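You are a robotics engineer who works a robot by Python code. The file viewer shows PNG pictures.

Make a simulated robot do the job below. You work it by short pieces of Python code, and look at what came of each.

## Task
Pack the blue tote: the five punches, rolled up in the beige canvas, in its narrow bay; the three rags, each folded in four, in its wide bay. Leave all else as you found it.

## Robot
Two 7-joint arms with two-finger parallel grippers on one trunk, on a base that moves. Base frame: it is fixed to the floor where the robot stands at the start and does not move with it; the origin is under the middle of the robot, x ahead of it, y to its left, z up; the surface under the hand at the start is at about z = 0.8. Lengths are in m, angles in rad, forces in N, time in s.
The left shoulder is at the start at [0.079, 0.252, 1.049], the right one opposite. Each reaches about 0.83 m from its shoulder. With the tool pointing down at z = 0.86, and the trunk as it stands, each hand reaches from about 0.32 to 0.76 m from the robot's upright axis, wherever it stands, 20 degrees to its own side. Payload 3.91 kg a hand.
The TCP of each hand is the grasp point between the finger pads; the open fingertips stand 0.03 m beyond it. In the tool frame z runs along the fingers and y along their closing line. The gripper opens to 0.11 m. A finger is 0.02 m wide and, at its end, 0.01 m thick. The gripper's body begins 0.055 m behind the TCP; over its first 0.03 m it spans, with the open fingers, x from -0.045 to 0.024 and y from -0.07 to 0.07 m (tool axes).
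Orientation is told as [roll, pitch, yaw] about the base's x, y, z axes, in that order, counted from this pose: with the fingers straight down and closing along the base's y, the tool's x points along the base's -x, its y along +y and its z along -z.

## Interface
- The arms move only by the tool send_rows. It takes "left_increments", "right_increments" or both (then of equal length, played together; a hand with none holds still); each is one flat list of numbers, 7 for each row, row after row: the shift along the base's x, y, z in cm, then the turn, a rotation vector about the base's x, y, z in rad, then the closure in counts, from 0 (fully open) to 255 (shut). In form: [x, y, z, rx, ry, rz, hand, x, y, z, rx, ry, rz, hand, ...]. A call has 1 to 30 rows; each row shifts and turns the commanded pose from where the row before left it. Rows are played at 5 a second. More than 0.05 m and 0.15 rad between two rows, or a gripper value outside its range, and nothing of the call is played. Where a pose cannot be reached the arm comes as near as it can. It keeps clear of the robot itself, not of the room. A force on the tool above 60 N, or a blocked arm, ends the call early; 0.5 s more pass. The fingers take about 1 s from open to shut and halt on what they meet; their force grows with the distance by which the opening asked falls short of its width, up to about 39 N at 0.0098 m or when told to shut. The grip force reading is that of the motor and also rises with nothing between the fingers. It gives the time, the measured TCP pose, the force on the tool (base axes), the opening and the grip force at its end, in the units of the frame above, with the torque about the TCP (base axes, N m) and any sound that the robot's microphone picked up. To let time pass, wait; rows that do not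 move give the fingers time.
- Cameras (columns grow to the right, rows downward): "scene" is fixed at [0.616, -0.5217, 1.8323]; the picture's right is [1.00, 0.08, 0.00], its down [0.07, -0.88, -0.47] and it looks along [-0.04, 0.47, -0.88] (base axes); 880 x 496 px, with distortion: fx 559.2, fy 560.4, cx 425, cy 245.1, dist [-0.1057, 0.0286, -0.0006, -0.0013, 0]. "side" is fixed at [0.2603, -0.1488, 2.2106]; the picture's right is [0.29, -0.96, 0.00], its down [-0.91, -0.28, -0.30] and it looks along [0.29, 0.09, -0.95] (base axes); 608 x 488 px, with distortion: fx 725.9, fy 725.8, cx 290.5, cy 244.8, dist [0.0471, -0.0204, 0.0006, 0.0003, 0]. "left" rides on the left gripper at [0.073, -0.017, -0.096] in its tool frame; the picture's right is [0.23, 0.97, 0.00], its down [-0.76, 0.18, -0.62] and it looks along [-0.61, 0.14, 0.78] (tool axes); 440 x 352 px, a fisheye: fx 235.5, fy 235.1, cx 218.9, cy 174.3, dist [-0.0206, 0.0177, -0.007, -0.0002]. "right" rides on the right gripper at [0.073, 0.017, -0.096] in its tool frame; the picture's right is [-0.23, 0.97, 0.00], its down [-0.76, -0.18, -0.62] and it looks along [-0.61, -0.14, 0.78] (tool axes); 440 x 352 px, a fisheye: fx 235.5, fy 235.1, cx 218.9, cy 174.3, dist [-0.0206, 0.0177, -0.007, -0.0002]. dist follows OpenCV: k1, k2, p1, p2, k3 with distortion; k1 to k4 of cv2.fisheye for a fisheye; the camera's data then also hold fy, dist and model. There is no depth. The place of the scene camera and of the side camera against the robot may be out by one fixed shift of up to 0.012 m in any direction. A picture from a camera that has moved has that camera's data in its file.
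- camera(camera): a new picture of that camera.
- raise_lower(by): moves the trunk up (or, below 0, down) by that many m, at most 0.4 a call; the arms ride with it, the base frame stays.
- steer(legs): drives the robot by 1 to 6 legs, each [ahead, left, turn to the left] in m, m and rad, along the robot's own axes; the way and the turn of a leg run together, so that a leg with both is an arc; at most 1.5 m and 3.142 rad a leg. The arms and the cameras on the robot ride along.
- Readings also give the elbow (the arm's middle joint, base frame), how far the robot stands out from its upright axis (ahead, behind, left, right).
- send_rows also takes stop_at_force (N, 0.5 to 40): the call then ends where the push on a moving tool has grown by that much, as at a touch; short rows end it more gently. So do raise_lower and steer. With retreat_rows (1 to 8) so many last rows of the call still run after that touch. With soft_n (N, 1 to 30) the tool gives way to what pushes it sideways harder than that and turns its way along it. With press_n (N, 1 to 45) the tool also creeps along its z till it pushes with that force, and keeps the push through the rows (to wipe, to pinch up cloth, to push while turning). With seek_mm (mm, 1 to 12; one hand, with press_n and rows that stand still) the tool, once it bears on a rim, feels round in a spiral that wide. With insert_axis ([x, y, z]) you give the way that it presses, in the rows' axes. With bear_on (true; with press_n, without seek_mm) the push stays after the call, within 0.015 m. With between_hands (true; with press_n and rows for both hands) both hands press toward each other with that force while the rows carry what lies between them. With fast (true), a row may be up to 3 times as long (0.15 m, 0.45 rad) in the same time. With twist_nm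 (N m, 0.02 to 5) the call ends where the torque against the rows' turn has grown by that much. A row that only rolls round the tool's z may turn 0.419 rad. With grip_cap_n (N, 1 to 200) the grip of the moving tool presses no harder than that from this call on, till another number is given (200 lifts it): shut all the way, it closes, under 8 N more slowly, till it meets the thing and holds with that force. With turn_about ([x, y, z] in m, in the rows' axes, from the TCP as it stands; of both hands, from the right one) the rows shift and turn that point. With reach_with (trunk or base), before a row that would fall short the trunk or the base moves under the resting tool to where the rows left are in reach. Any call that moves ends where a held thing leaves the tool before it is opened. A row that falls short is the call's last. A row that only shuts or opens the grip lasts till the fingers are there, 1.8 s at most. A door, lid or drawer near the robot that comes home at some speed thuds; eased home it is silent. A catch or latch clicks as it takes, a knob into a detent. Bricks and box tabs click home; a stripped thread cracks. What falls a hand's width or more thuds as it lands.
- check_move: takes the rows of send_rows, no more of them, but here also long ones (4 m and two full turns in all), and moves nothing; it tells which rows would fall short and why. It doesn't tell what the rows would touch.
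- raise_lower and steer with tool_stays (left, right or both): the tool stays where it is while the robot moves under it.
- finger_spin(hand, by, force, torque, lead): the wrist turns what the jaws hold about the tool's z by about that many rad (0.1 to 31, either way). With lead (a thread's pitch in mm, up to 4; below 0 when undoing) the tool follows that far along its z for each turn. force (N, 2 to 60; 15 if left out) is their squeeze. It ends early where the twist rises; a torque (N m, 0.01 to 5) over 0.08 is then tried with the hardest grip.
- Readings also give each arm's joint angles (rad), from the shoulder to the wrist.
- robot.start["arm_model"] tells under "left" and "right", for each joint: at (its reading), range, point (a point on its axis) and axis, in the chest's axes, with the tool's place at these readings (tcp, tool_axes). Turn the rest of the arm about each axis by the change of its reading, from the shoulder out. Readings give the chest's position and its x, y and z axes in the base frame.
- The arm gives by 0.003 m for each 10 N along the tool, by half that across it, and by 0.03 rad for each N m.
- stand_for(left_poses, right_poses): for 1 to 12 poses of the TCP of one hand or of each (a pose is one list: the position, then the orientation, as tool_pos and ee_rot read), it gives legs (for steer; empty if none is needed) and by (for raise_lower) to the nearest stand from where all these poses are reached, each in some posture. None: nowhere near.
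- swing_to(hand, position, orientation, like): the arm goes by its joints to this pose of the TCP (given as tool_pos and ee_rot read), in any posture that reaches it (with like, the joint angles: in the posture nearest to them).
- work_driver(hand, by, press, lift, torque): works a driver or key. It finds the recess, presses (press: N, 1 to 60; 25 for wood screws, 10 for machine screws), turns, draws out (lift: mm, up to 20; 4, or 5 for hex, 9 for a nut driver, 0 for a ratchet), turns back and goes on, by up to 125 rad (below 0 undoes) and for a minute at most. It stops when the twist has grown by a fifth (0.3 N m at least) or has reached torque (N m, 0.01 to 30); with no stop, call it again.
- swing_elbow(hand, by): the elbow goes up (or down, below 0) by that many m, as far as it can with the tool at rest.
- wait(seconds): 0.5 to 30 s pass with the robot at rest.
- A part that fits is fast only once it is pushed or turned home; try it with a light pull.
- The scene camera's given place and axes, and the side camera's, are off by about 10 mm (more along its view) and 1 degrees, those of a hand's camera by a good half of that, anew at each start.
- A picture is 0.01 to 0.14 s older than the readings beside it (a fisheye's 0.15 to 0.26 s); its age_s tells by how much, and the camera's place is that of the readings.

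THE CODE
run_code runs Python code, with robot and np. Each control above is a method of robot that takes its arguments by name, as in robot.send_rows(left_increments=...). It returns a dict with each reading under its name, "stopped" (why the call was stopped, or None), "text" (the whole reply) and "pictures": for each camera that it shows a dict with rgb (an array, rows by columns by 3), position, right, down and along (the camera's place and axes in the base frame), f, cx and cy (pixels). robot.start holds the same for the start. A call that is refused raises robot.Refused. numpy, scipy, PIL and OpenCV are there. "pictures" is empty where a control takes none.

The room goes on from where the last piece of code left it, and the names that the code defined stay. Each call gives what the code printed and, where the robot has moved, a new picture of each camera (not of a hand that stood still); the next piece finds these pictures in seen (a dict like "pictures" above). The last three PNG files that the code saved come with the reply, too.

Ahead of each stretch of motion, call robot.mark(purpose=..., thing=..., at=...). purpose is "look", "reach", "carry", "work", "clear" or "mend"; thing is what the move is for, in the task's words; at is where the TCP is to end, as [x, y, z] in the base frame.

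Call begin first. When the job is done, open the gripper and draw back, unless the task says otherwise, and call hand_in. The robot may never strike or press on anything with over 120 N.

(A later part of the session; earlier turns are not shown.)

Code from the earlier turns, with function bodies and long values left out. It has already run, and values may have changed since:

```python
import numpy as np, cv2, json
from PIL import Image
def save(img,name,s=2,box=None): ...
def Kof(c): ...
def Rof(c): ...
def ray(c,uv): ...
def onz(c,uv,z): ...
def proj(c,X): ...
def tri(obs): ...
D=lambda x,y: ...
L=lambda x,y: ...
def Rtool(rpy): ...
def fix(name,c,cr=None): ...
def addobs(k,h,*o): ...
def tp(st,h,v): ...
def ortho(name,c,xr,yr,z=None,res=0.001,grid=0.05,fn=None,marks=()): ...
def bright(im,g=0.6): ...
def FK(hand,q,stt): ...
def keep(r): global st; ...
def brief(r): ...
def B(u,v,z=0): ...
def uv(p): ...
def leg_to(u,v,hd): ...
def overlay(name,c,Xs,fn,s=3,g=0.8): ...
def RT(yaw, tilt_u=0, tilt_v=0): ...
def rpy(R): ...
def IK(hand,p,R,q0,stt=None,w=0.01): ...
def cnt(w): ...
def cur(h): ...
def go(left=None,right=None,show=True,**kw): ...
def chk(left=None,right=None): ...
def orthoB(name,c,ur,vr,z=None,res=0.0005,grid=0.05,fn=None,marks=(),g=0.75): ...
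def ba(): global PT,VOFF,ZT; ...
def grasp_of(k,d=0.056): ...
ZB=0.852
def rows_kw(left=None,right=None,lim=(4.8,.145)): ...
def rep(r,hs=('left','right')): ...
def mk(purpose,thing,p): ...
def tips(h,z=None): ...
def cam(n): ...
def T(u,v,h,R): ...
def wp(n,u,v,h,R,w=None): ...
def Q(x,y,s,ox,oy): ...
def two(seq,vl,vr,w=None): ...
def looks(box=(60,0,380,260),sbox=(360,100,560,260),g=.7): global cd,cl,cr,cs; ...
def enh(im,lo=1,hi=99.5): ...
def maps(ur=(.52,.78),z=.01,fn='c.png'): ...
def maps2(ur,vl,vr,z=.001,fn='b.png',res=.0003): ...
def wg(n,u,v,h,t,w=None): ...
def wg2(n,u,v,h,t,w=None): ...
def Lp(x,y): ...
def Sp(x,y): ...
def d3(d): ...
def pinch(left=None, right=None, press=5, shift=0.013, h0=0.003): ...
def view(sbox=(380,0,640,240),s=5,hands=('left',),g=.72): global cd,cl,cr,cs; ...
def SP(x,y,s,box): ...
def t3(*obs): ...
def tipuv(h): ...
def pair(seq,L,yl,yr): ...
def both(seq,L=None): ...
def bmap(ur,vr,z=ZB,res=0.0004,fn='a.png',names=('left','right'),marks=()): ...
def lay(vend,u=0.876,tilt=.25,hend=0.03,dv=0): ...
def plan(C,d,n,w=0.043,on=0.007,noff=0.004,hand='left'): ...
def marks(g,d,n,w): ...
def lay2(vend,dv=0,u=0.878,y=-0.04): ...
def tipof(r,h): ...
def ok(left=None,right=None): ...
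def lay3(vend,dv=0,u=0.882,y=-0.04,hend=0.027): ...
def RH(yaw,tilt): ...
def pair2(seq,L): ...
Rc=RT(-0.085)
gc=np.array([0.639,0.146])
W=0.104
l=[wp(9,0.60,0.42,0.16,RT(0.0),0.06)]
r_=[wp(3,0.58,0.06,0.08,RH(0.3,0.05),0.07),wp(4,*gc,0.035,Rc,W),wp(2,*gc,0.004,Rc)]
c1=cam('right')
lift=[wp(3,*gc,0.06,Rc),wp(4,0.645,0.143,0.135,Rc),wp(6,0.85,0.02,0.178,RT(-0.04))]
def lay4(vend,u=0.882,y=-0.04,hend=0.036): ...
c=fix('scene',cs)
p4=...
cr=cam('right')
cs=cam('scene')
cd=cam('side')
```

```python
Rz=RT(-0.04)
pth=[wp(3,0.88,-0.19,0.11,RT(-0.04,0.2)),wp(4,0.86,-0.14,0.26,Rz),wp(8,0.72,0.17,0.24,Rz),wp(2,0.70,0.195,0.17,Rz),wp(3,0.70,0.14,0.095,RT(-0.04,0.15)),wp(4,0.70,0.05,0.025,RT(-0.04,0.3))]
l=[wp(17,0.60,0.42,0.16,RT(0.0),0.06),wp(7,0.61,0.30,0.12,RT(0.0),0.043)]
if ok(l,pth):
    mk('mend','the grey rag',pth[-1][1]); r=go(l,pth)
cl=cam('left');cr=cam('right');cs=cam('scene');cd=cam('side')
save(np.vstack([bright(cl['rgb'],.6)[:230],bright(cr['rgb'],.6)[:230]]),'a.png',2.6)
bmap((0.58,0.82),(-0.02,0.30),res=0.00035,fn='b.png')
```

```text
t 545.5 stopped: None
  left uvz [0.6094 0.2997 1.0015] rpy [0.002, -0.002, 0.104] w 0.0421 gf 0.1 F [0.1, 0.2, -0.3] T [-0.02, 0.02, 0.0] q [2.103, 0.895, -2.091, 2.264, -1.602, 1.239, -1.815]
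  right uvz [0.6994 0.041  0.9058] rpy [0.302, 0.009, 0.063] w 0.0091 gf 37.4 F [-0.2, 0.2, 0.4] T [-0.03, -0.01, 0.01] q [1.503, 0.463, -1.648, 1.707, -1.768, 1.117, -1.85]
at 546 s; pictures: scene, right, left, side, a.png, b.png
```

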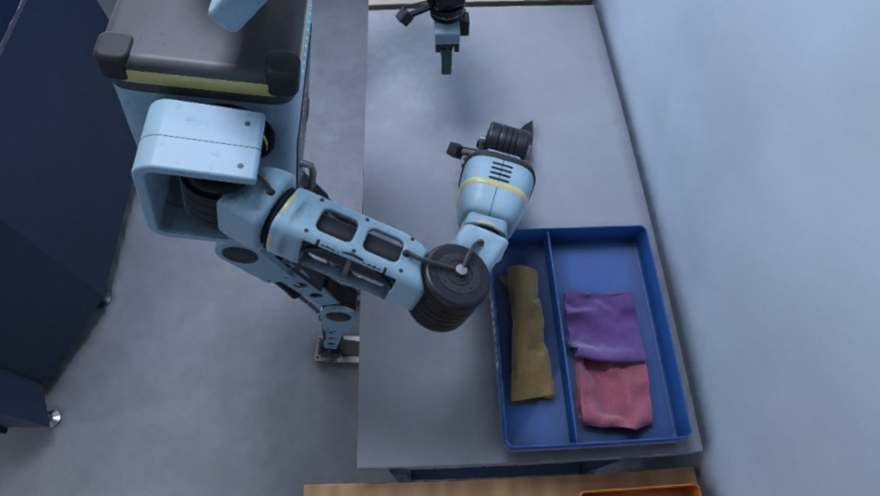

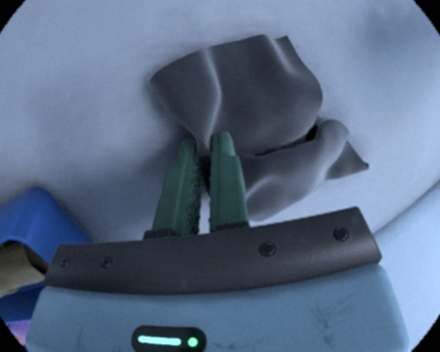

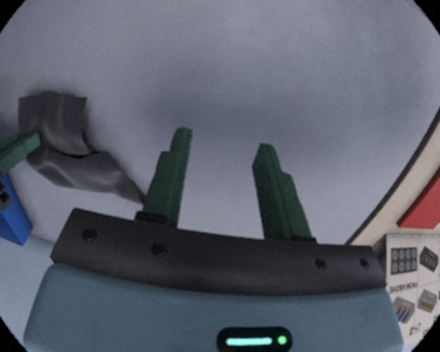

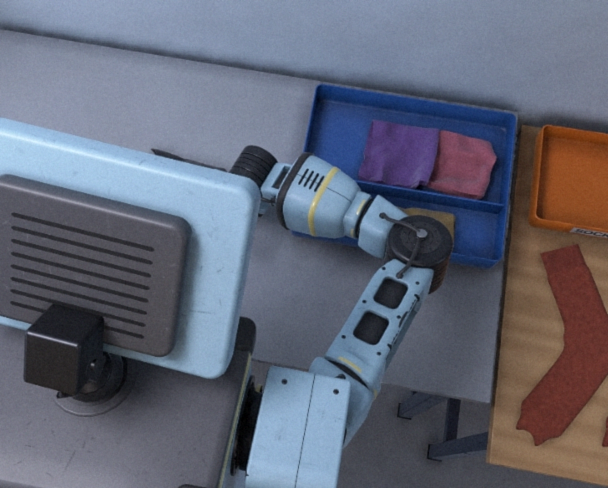

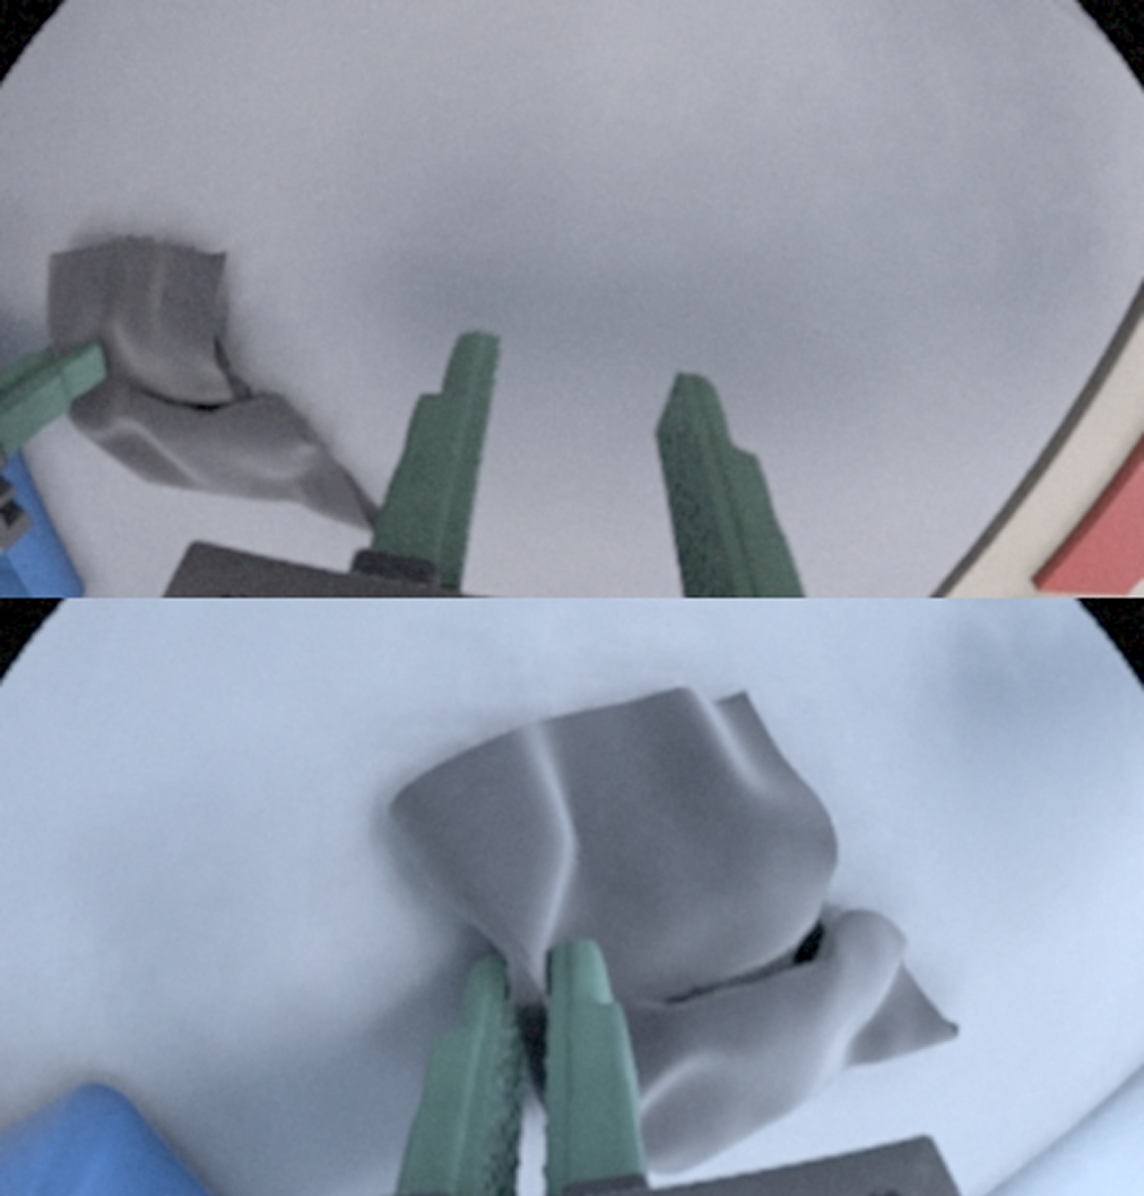

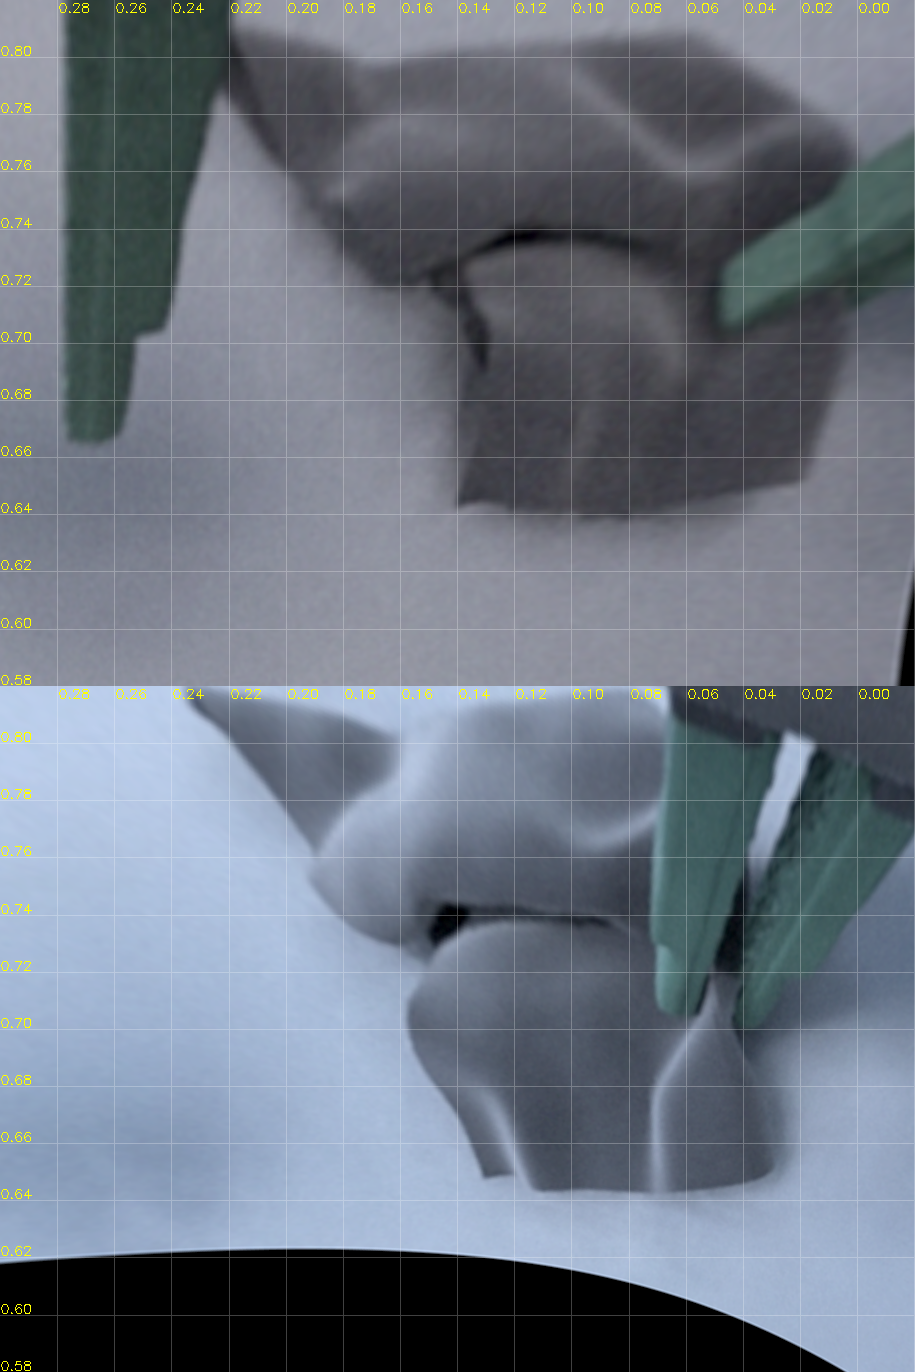

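```python
save(bright(cl['rgb'],.5),'a.png',9,box=(10,80,160,215))
save(bright(cr['rgb'],.7),'b.png',6,box=(140,15,380,230))
```

```text
at 546 s; pictures: a.png, b.png
```

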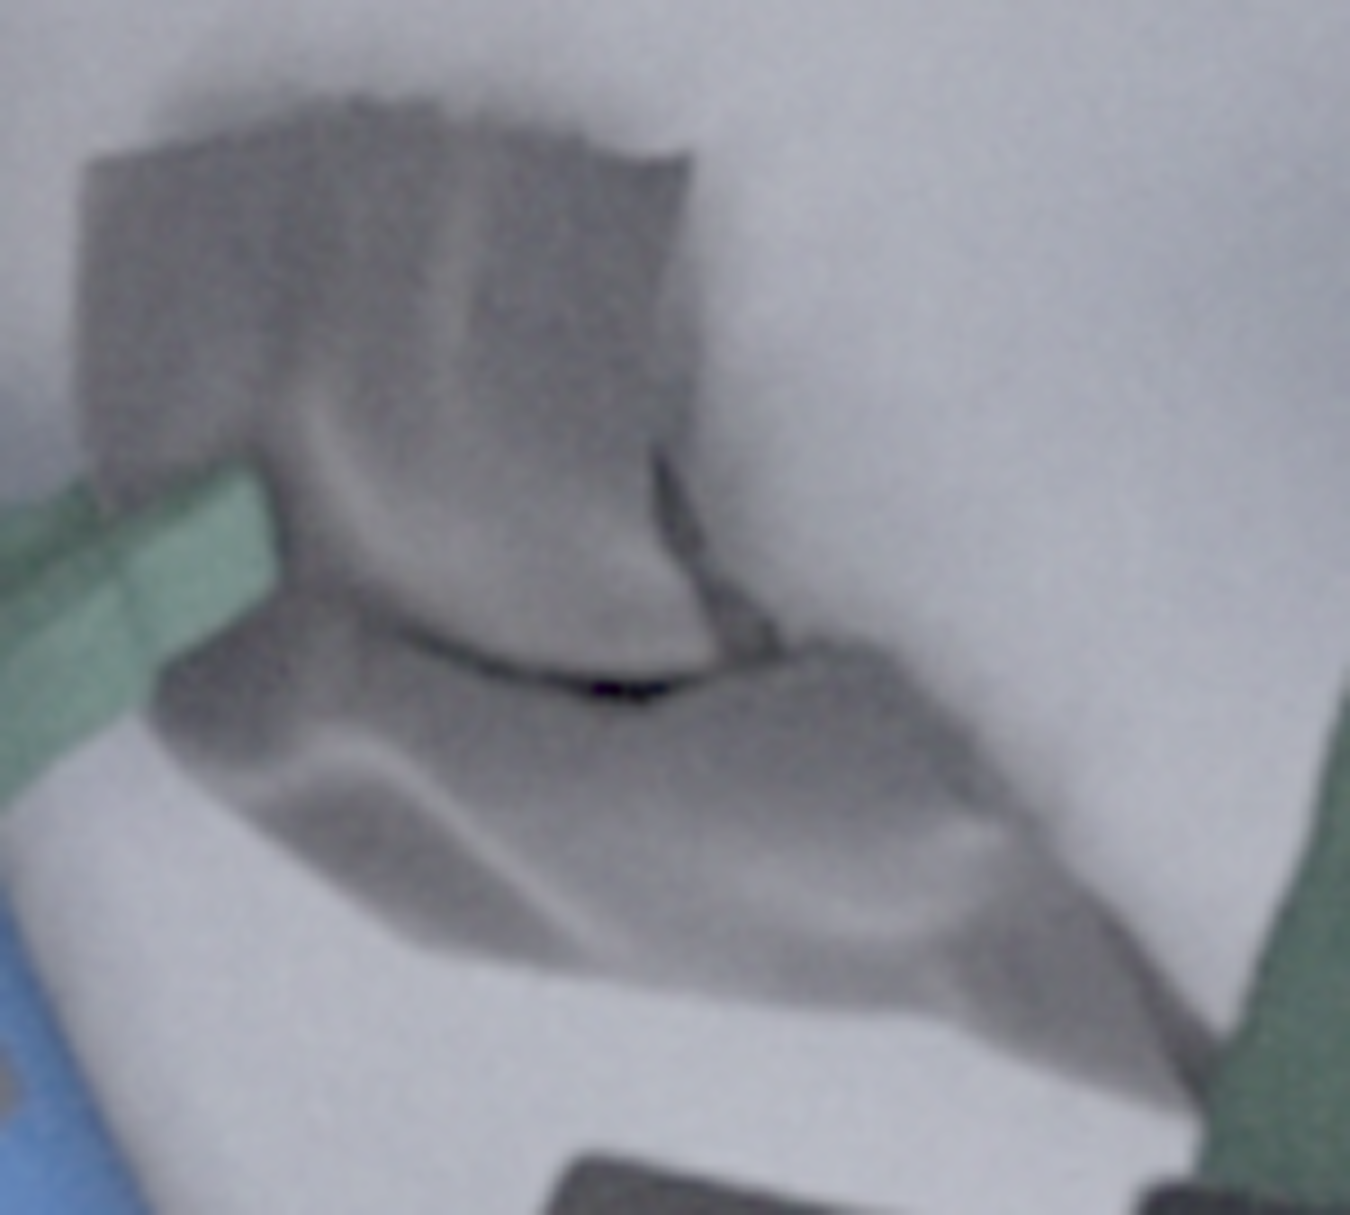

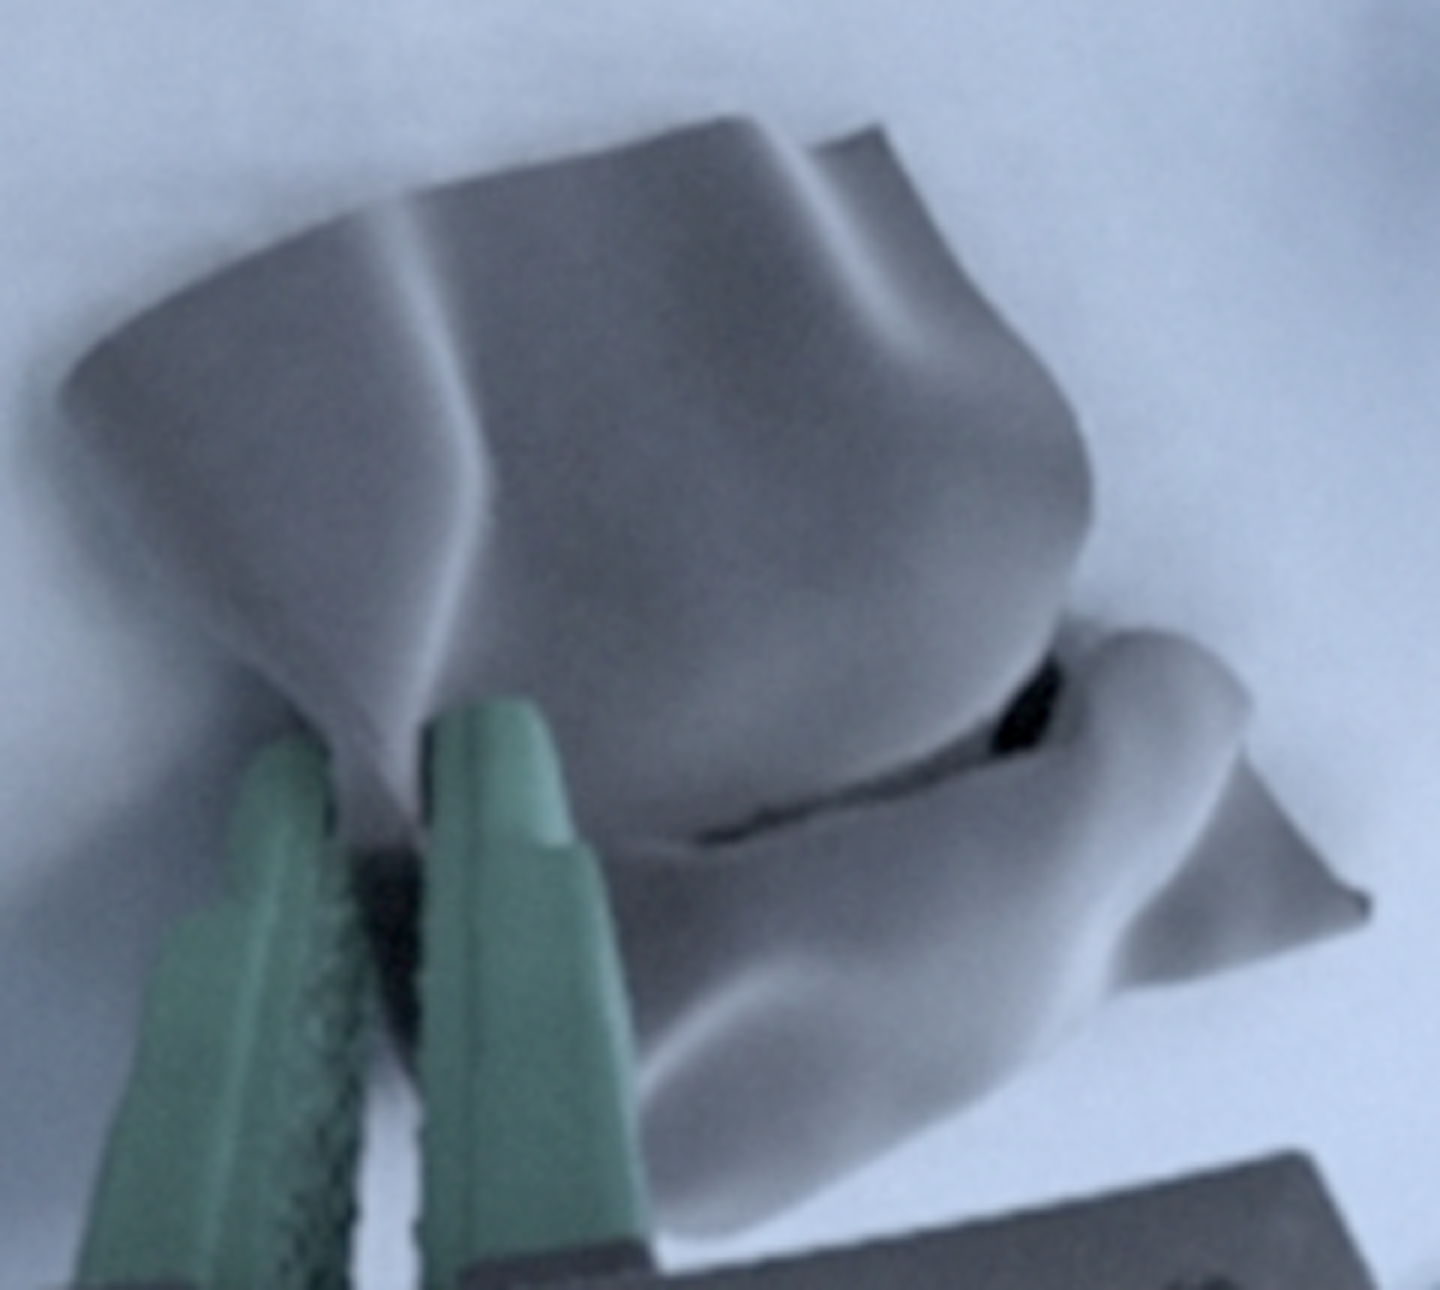

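```python
gP,RP,dP,nP,yP=plan((0.643,0.141),(-0.03,-1),(1,0),noff=0.004); print(gP,yP)
Re=RT(-0.04,0.3)
r_=[wp(3,0.70,0.04,0.027,Re,0.032),wp(2,0.70,0.025,0.065,RT(-0.04,.25),0.036),wp(3,0.68,-0.05,0.13,RT(-0.04,0.1),0.04),wp(4,0.65,-0.07,0.15,RH(0,-0.2),0.04)]
l=[wp(6,0.615,0.27,0.115,RT(0)),wp(6,*gP,0.045,RP,0.043)]
if ok(l,r_):
    mk('reach','the grey rag',T(*gP,0.003,RP)); r=go(l,r_)
cl=cam('left');cr=cam('right');cs=cam('scene');cd=cam('side')
save(np.vstack([bright(cl['rgb'],.55)[:230],bright(cr['rgb'],.6)[:260]]),'a.png',2.6)
orthoB('left',cl,(0.60,0.74),(0.0,0.18),z=ZB,res=0.0002,grid=0.02,fn='b.png',marks=marks(gP,dP,nP,.043),g=.55);
```

```text
[0.6461 0.1124] -0.0299910048568779
t 548.7 stopped: None
  left uvz [0.647  0.1119 0.9281] rpy [-0.002, 0.003, 0.068] w 0.0421 gf 0.0 F [0.6, 0.6, -0.5] T [-0.09, 0.08, 0.0] q [1.859, 0.265, -2.016, 1.831, -1.616, 1.14, -1.616]
  right uvz [ 0.6456 -0.0705  1.032 ] rpy [-0.002, -0.201, 0.096] w 0.039 gf 0.0 F [0.1, 0.0, 0.2] T [0.01, 0.03, 0.02] q [1.813, 0.724, -1.665, 2.224, -1.806, 1.489, -1.621]
at 549 s; pictures: scene, right, left, side, a.png, b.png
```

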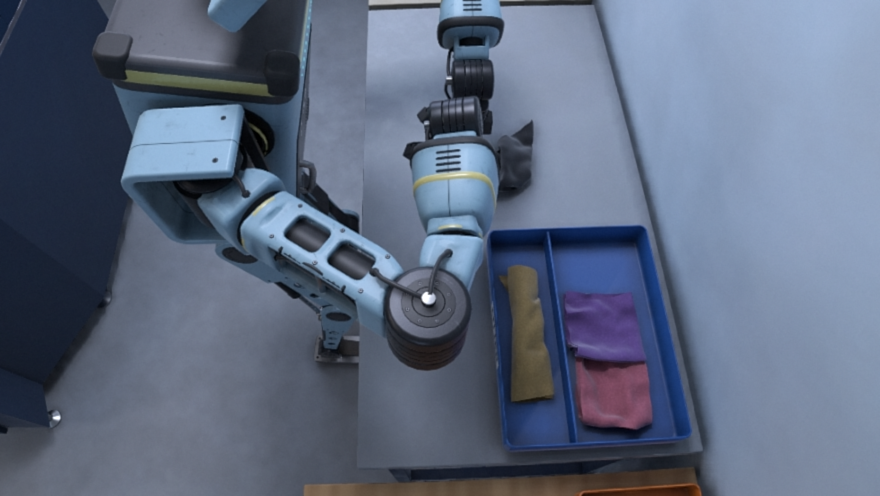

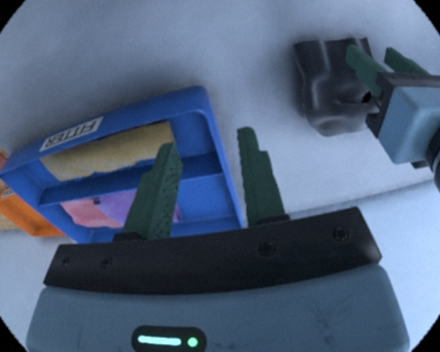

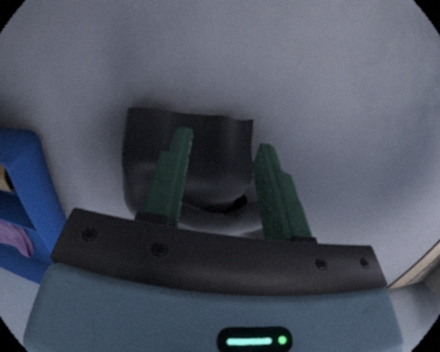

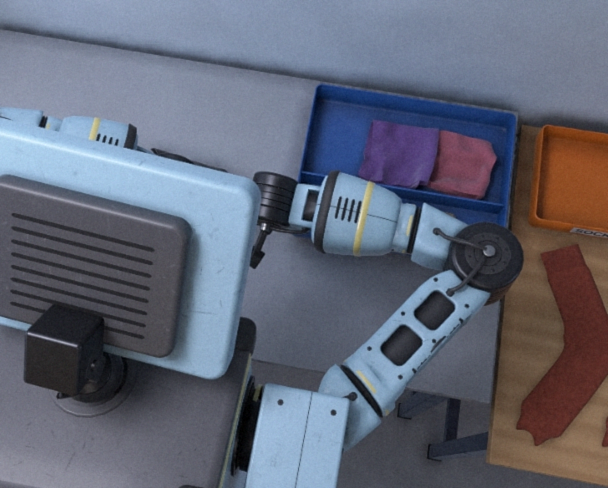

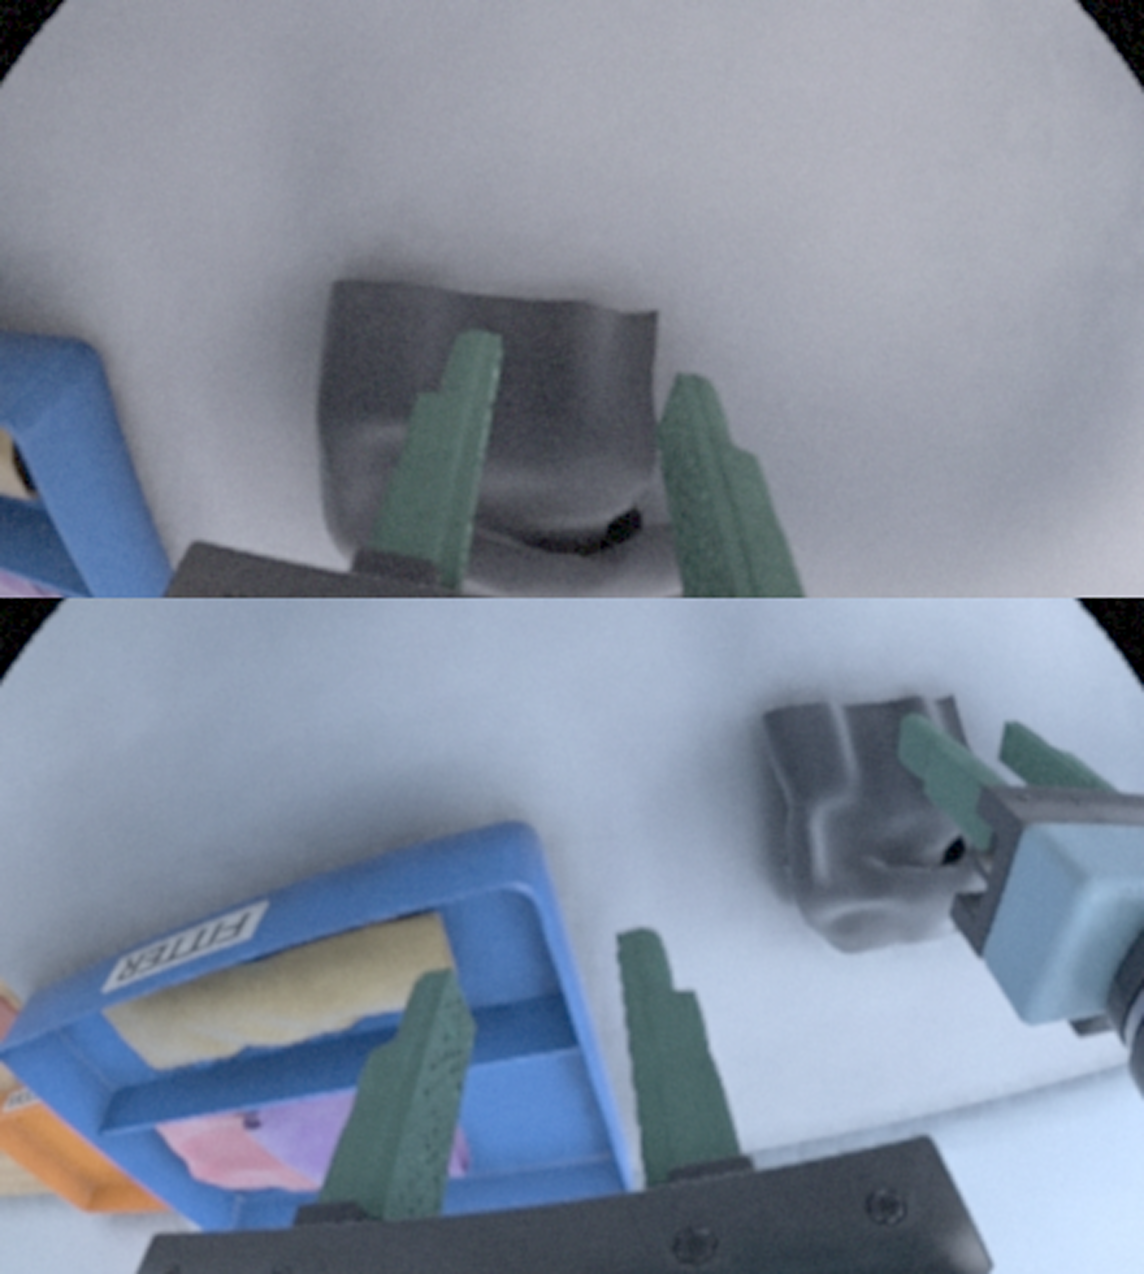

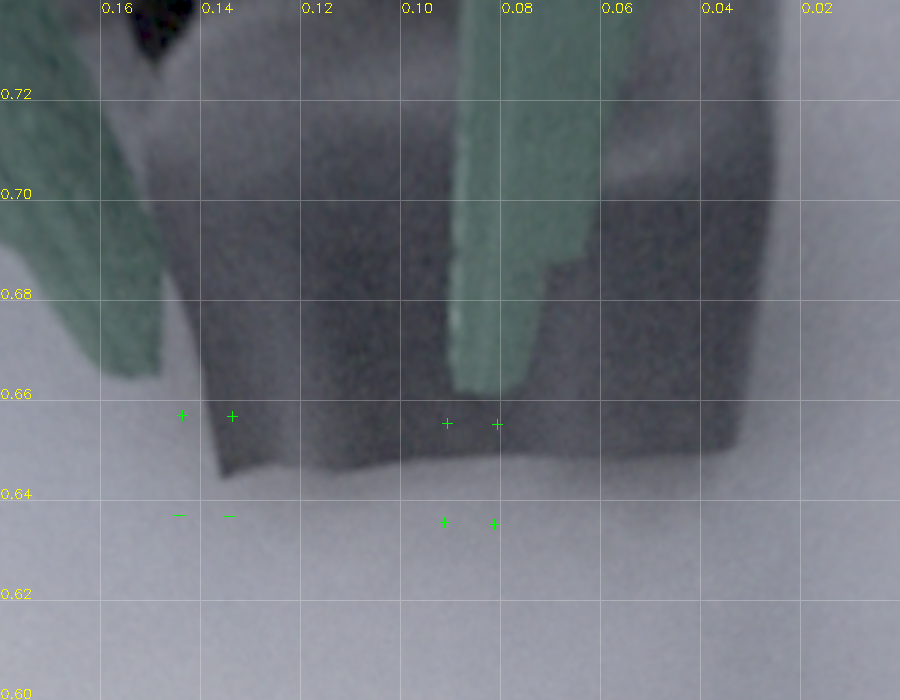

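```python
gP,RP,dP,nP,yP=plan((0.6435,0.1365),(0.0,-1),(1,0),noff=0.0045); print(gP,yP)
r=go(left=[wp(3,*gP,0.002,RP,0.043)],show=False)
r=go(left=[(3,None,None,None)],press_n=7,show=False)
r=go(left=[(4,cur('left')[0]+0.012*d3(dP),None,0.0),(2,None,None,None)],press_n=7)
save(bright(cam('left')['rgb'],.6),'c.png',3,box=(0,0,440,270))
if r['left_width']>0.001:
    p=tipuv('left')
    l=[wp(2,p[0]-.002,p[1]+.003,0.05,RP),wp(4,0.63,0.17,0.16,RT(0)),wp(4,0.61,0.30,0.14,RT(0)),wp(3,0.605,0.365,0.085,RT(0))]
    r_=[wp(6,0.65,-0.07,0.15,RH(0,-0.2),0.04),wp(7,0.63,0.09,0.09,RT(-0.1),0.043)]
    if ok(l,r_):
        mk('mend','the grey rag',l[-1][1]); r=go(l,r_)
cl=cam('left');cr=cam('right');cs=cam('scene');cd=cam('side')
save(np.vstack([bright(cl['rgb'],.55)[:230],bright(cr['rgb'],.6)[:230]]),'a.png',2.6)
bmap((0.54,0.80),(0.06,0.40),res=0.0004,fn='b.png')
```

```text
[0.648 0.108] 0.0
t 553.5 stopped: None
  left uvz [0.6477 0.0962 0.8821] rpy [0.0, -0.003, 0.094] w 0.0026 gf 39.1 F [-0.3, 1.2, 4.9] T [-0.04, -0.01, 0.03] q [1.763, 0.197, -2.051, 1.731, -1.691, 1.098, -1.576]
t 556.7 stopped: None
  left uvz [0.6047 0.3653 0.9645] rpy [0.004, 0.002, 0.105] w 0.0023 gf 38.9 F [0.0, 0.1, -0.3] T [-0.01, 0.01, 0.02] q [1.997, 1.108, -2.11, 2.246, -1.724, 1.241, -2.0]
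  right uvz [0.6301 0.0895 0.9713] rpy [-0.003, -0.002, 0.005] w 0.0421 gf 0.0 F [-0.1, -0.3, 0.5] T [0.04, 0.01, 0.02] q [1.665, 0.211, -1.67, 1.817, -1.723, 1.485, -1.426]
at 557 s; pictures: scene, right, left, side, c.png, a.png, b.png
```

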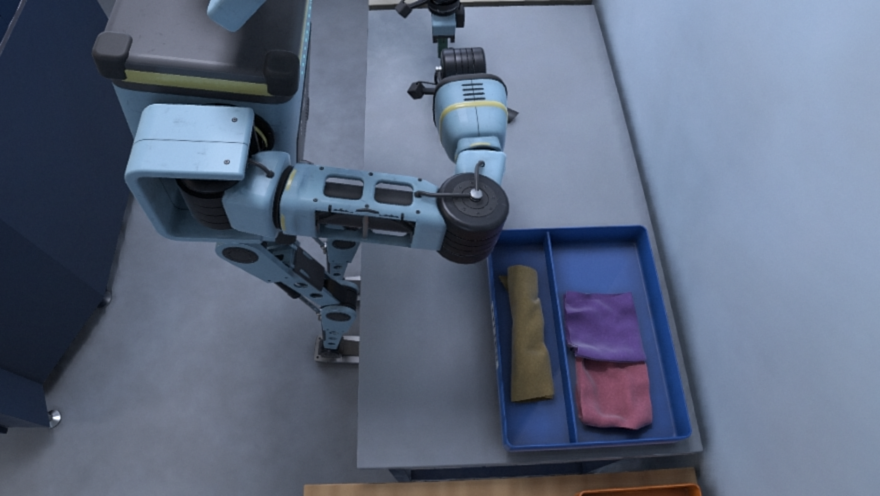

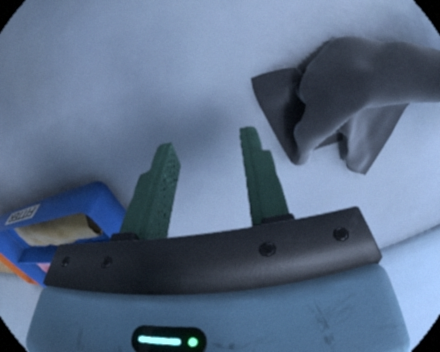

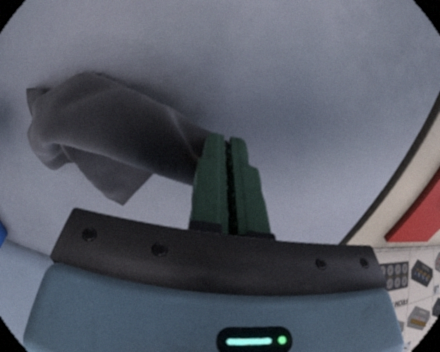

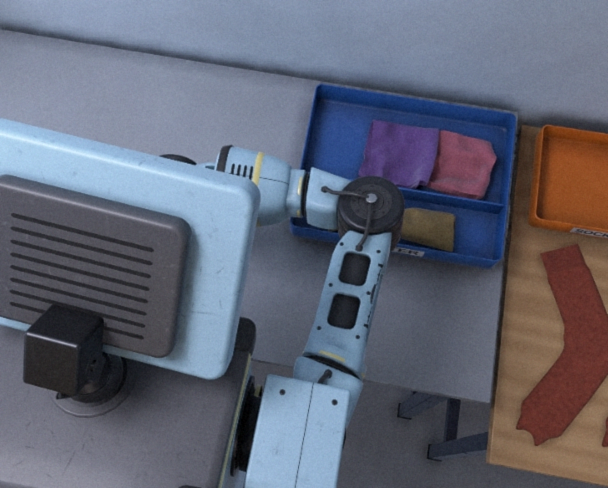

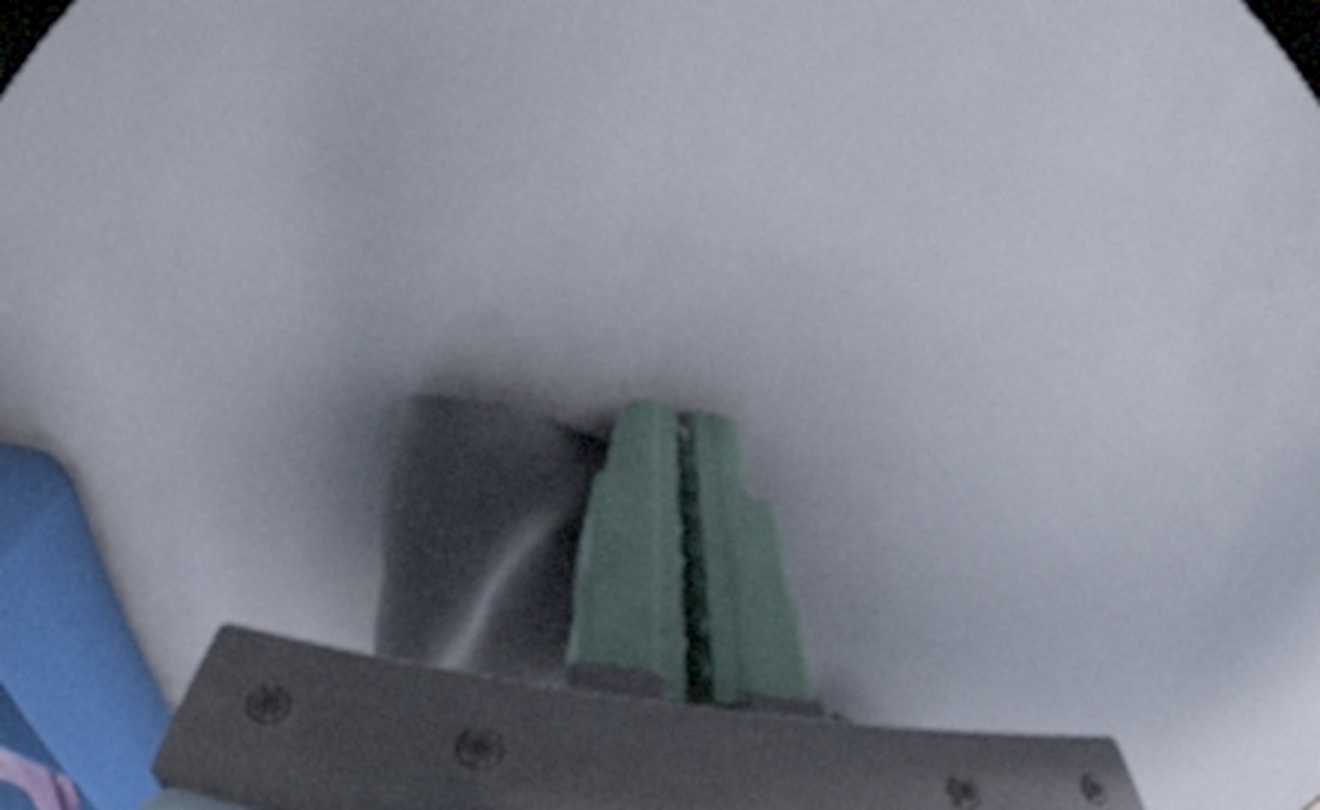

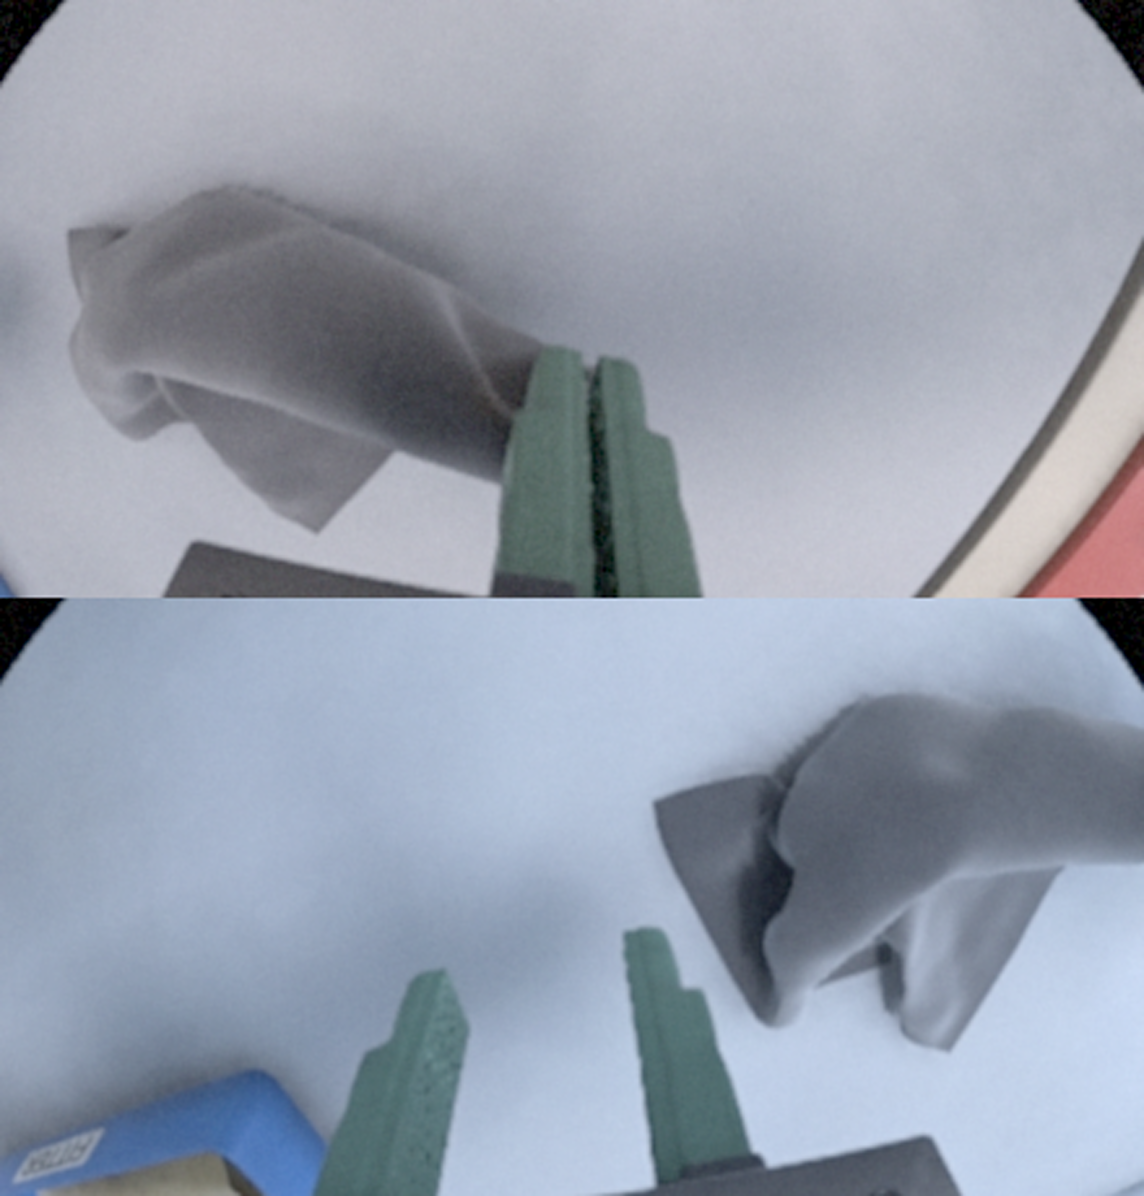

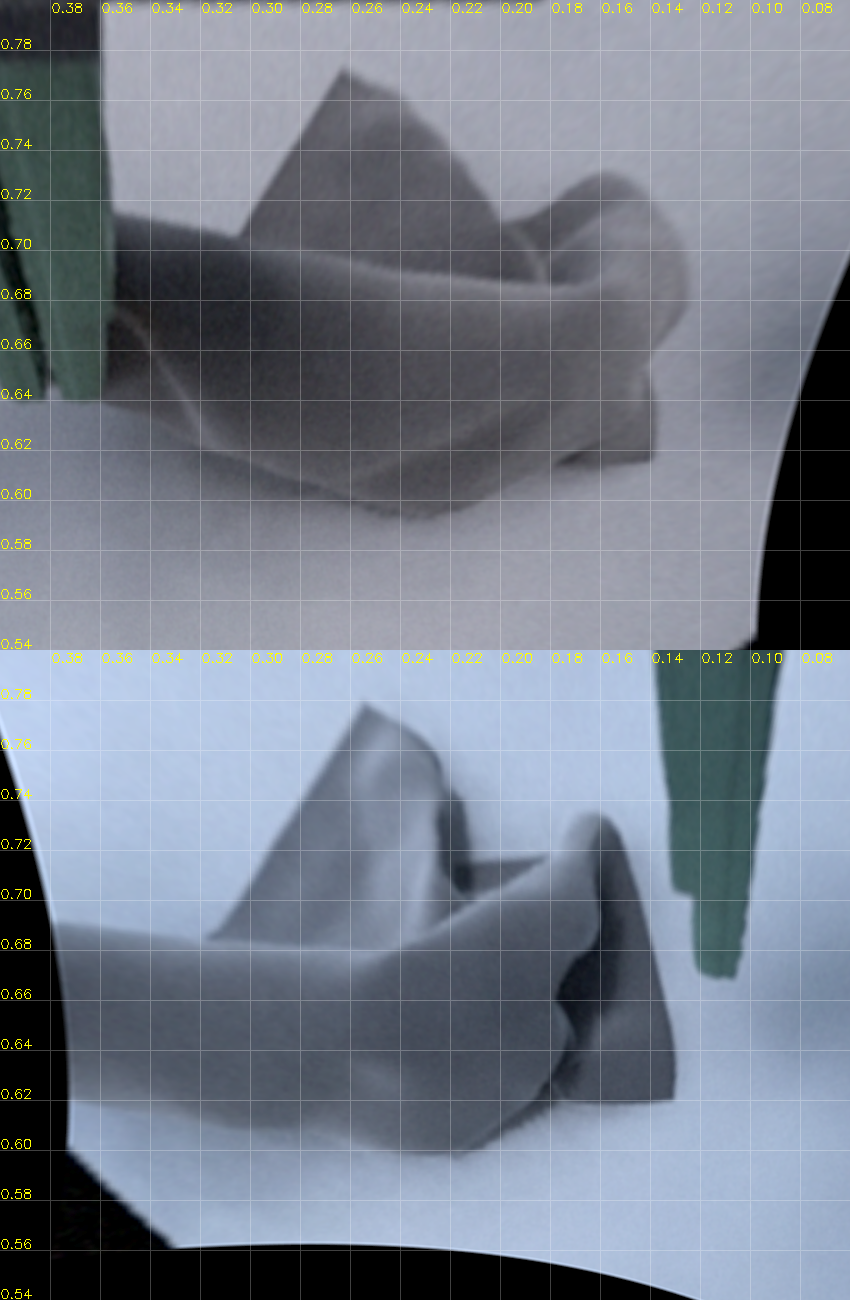

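```python
l=[wp(3,0.59,0.31,0.17,RT(0)),wp(4,0.555,0.225,0.245,RT(0))]
r_=[wp(3,0.62,0.04,0.10,RT(-0.1)),wp(4,0.60,0.0,0.11,RT(-0.1))]
chk(right=[wp(6,0.56,0.17,0.03,RT(-0.2)),wp(3,0.56,0.19,0.002,RT(-0.2))])
if ok(l,r_):
    mk('mend','the grey rag',l[-1][1]); r=go(l,r_)
cl=cam('left');cr=cam('right');cs=cam('scene');cd=cam('side')
save(bright(cl['rgb'],.55),'a.png',6,box=(120,20,320,200))
save(bright(cr['rgb'],.6),'b.png',6,box=(240,0,440,200))
```

```text
every row is in reach
t 558.9 stopped: None
  left uvz [0.5548 0.2259 1.1269] rpy [-0.005, -0.002, 0.098] w 0.0023 gf 39.4 F [0.1, 0.3, -0.3] T [-0.02, 0.02, 0.03] q [2.299, 0.731, -1.812, 2.368, -1.229, 1.382, -1.587]
  right uvz [0.5998 0.0013 0.9927] rpy [0.003, -0.002, -0.002] w 0.0421 gf 0.0 F [-0.2, 0.3, 0.2] T [-0.03, 0.0, 0.02] q [1.71, 0.496, -1.676, 2.131, -1.707, 1.484, -1.395]
at 559 s; pictures: scene, right, left, side, a.png, b.png
```

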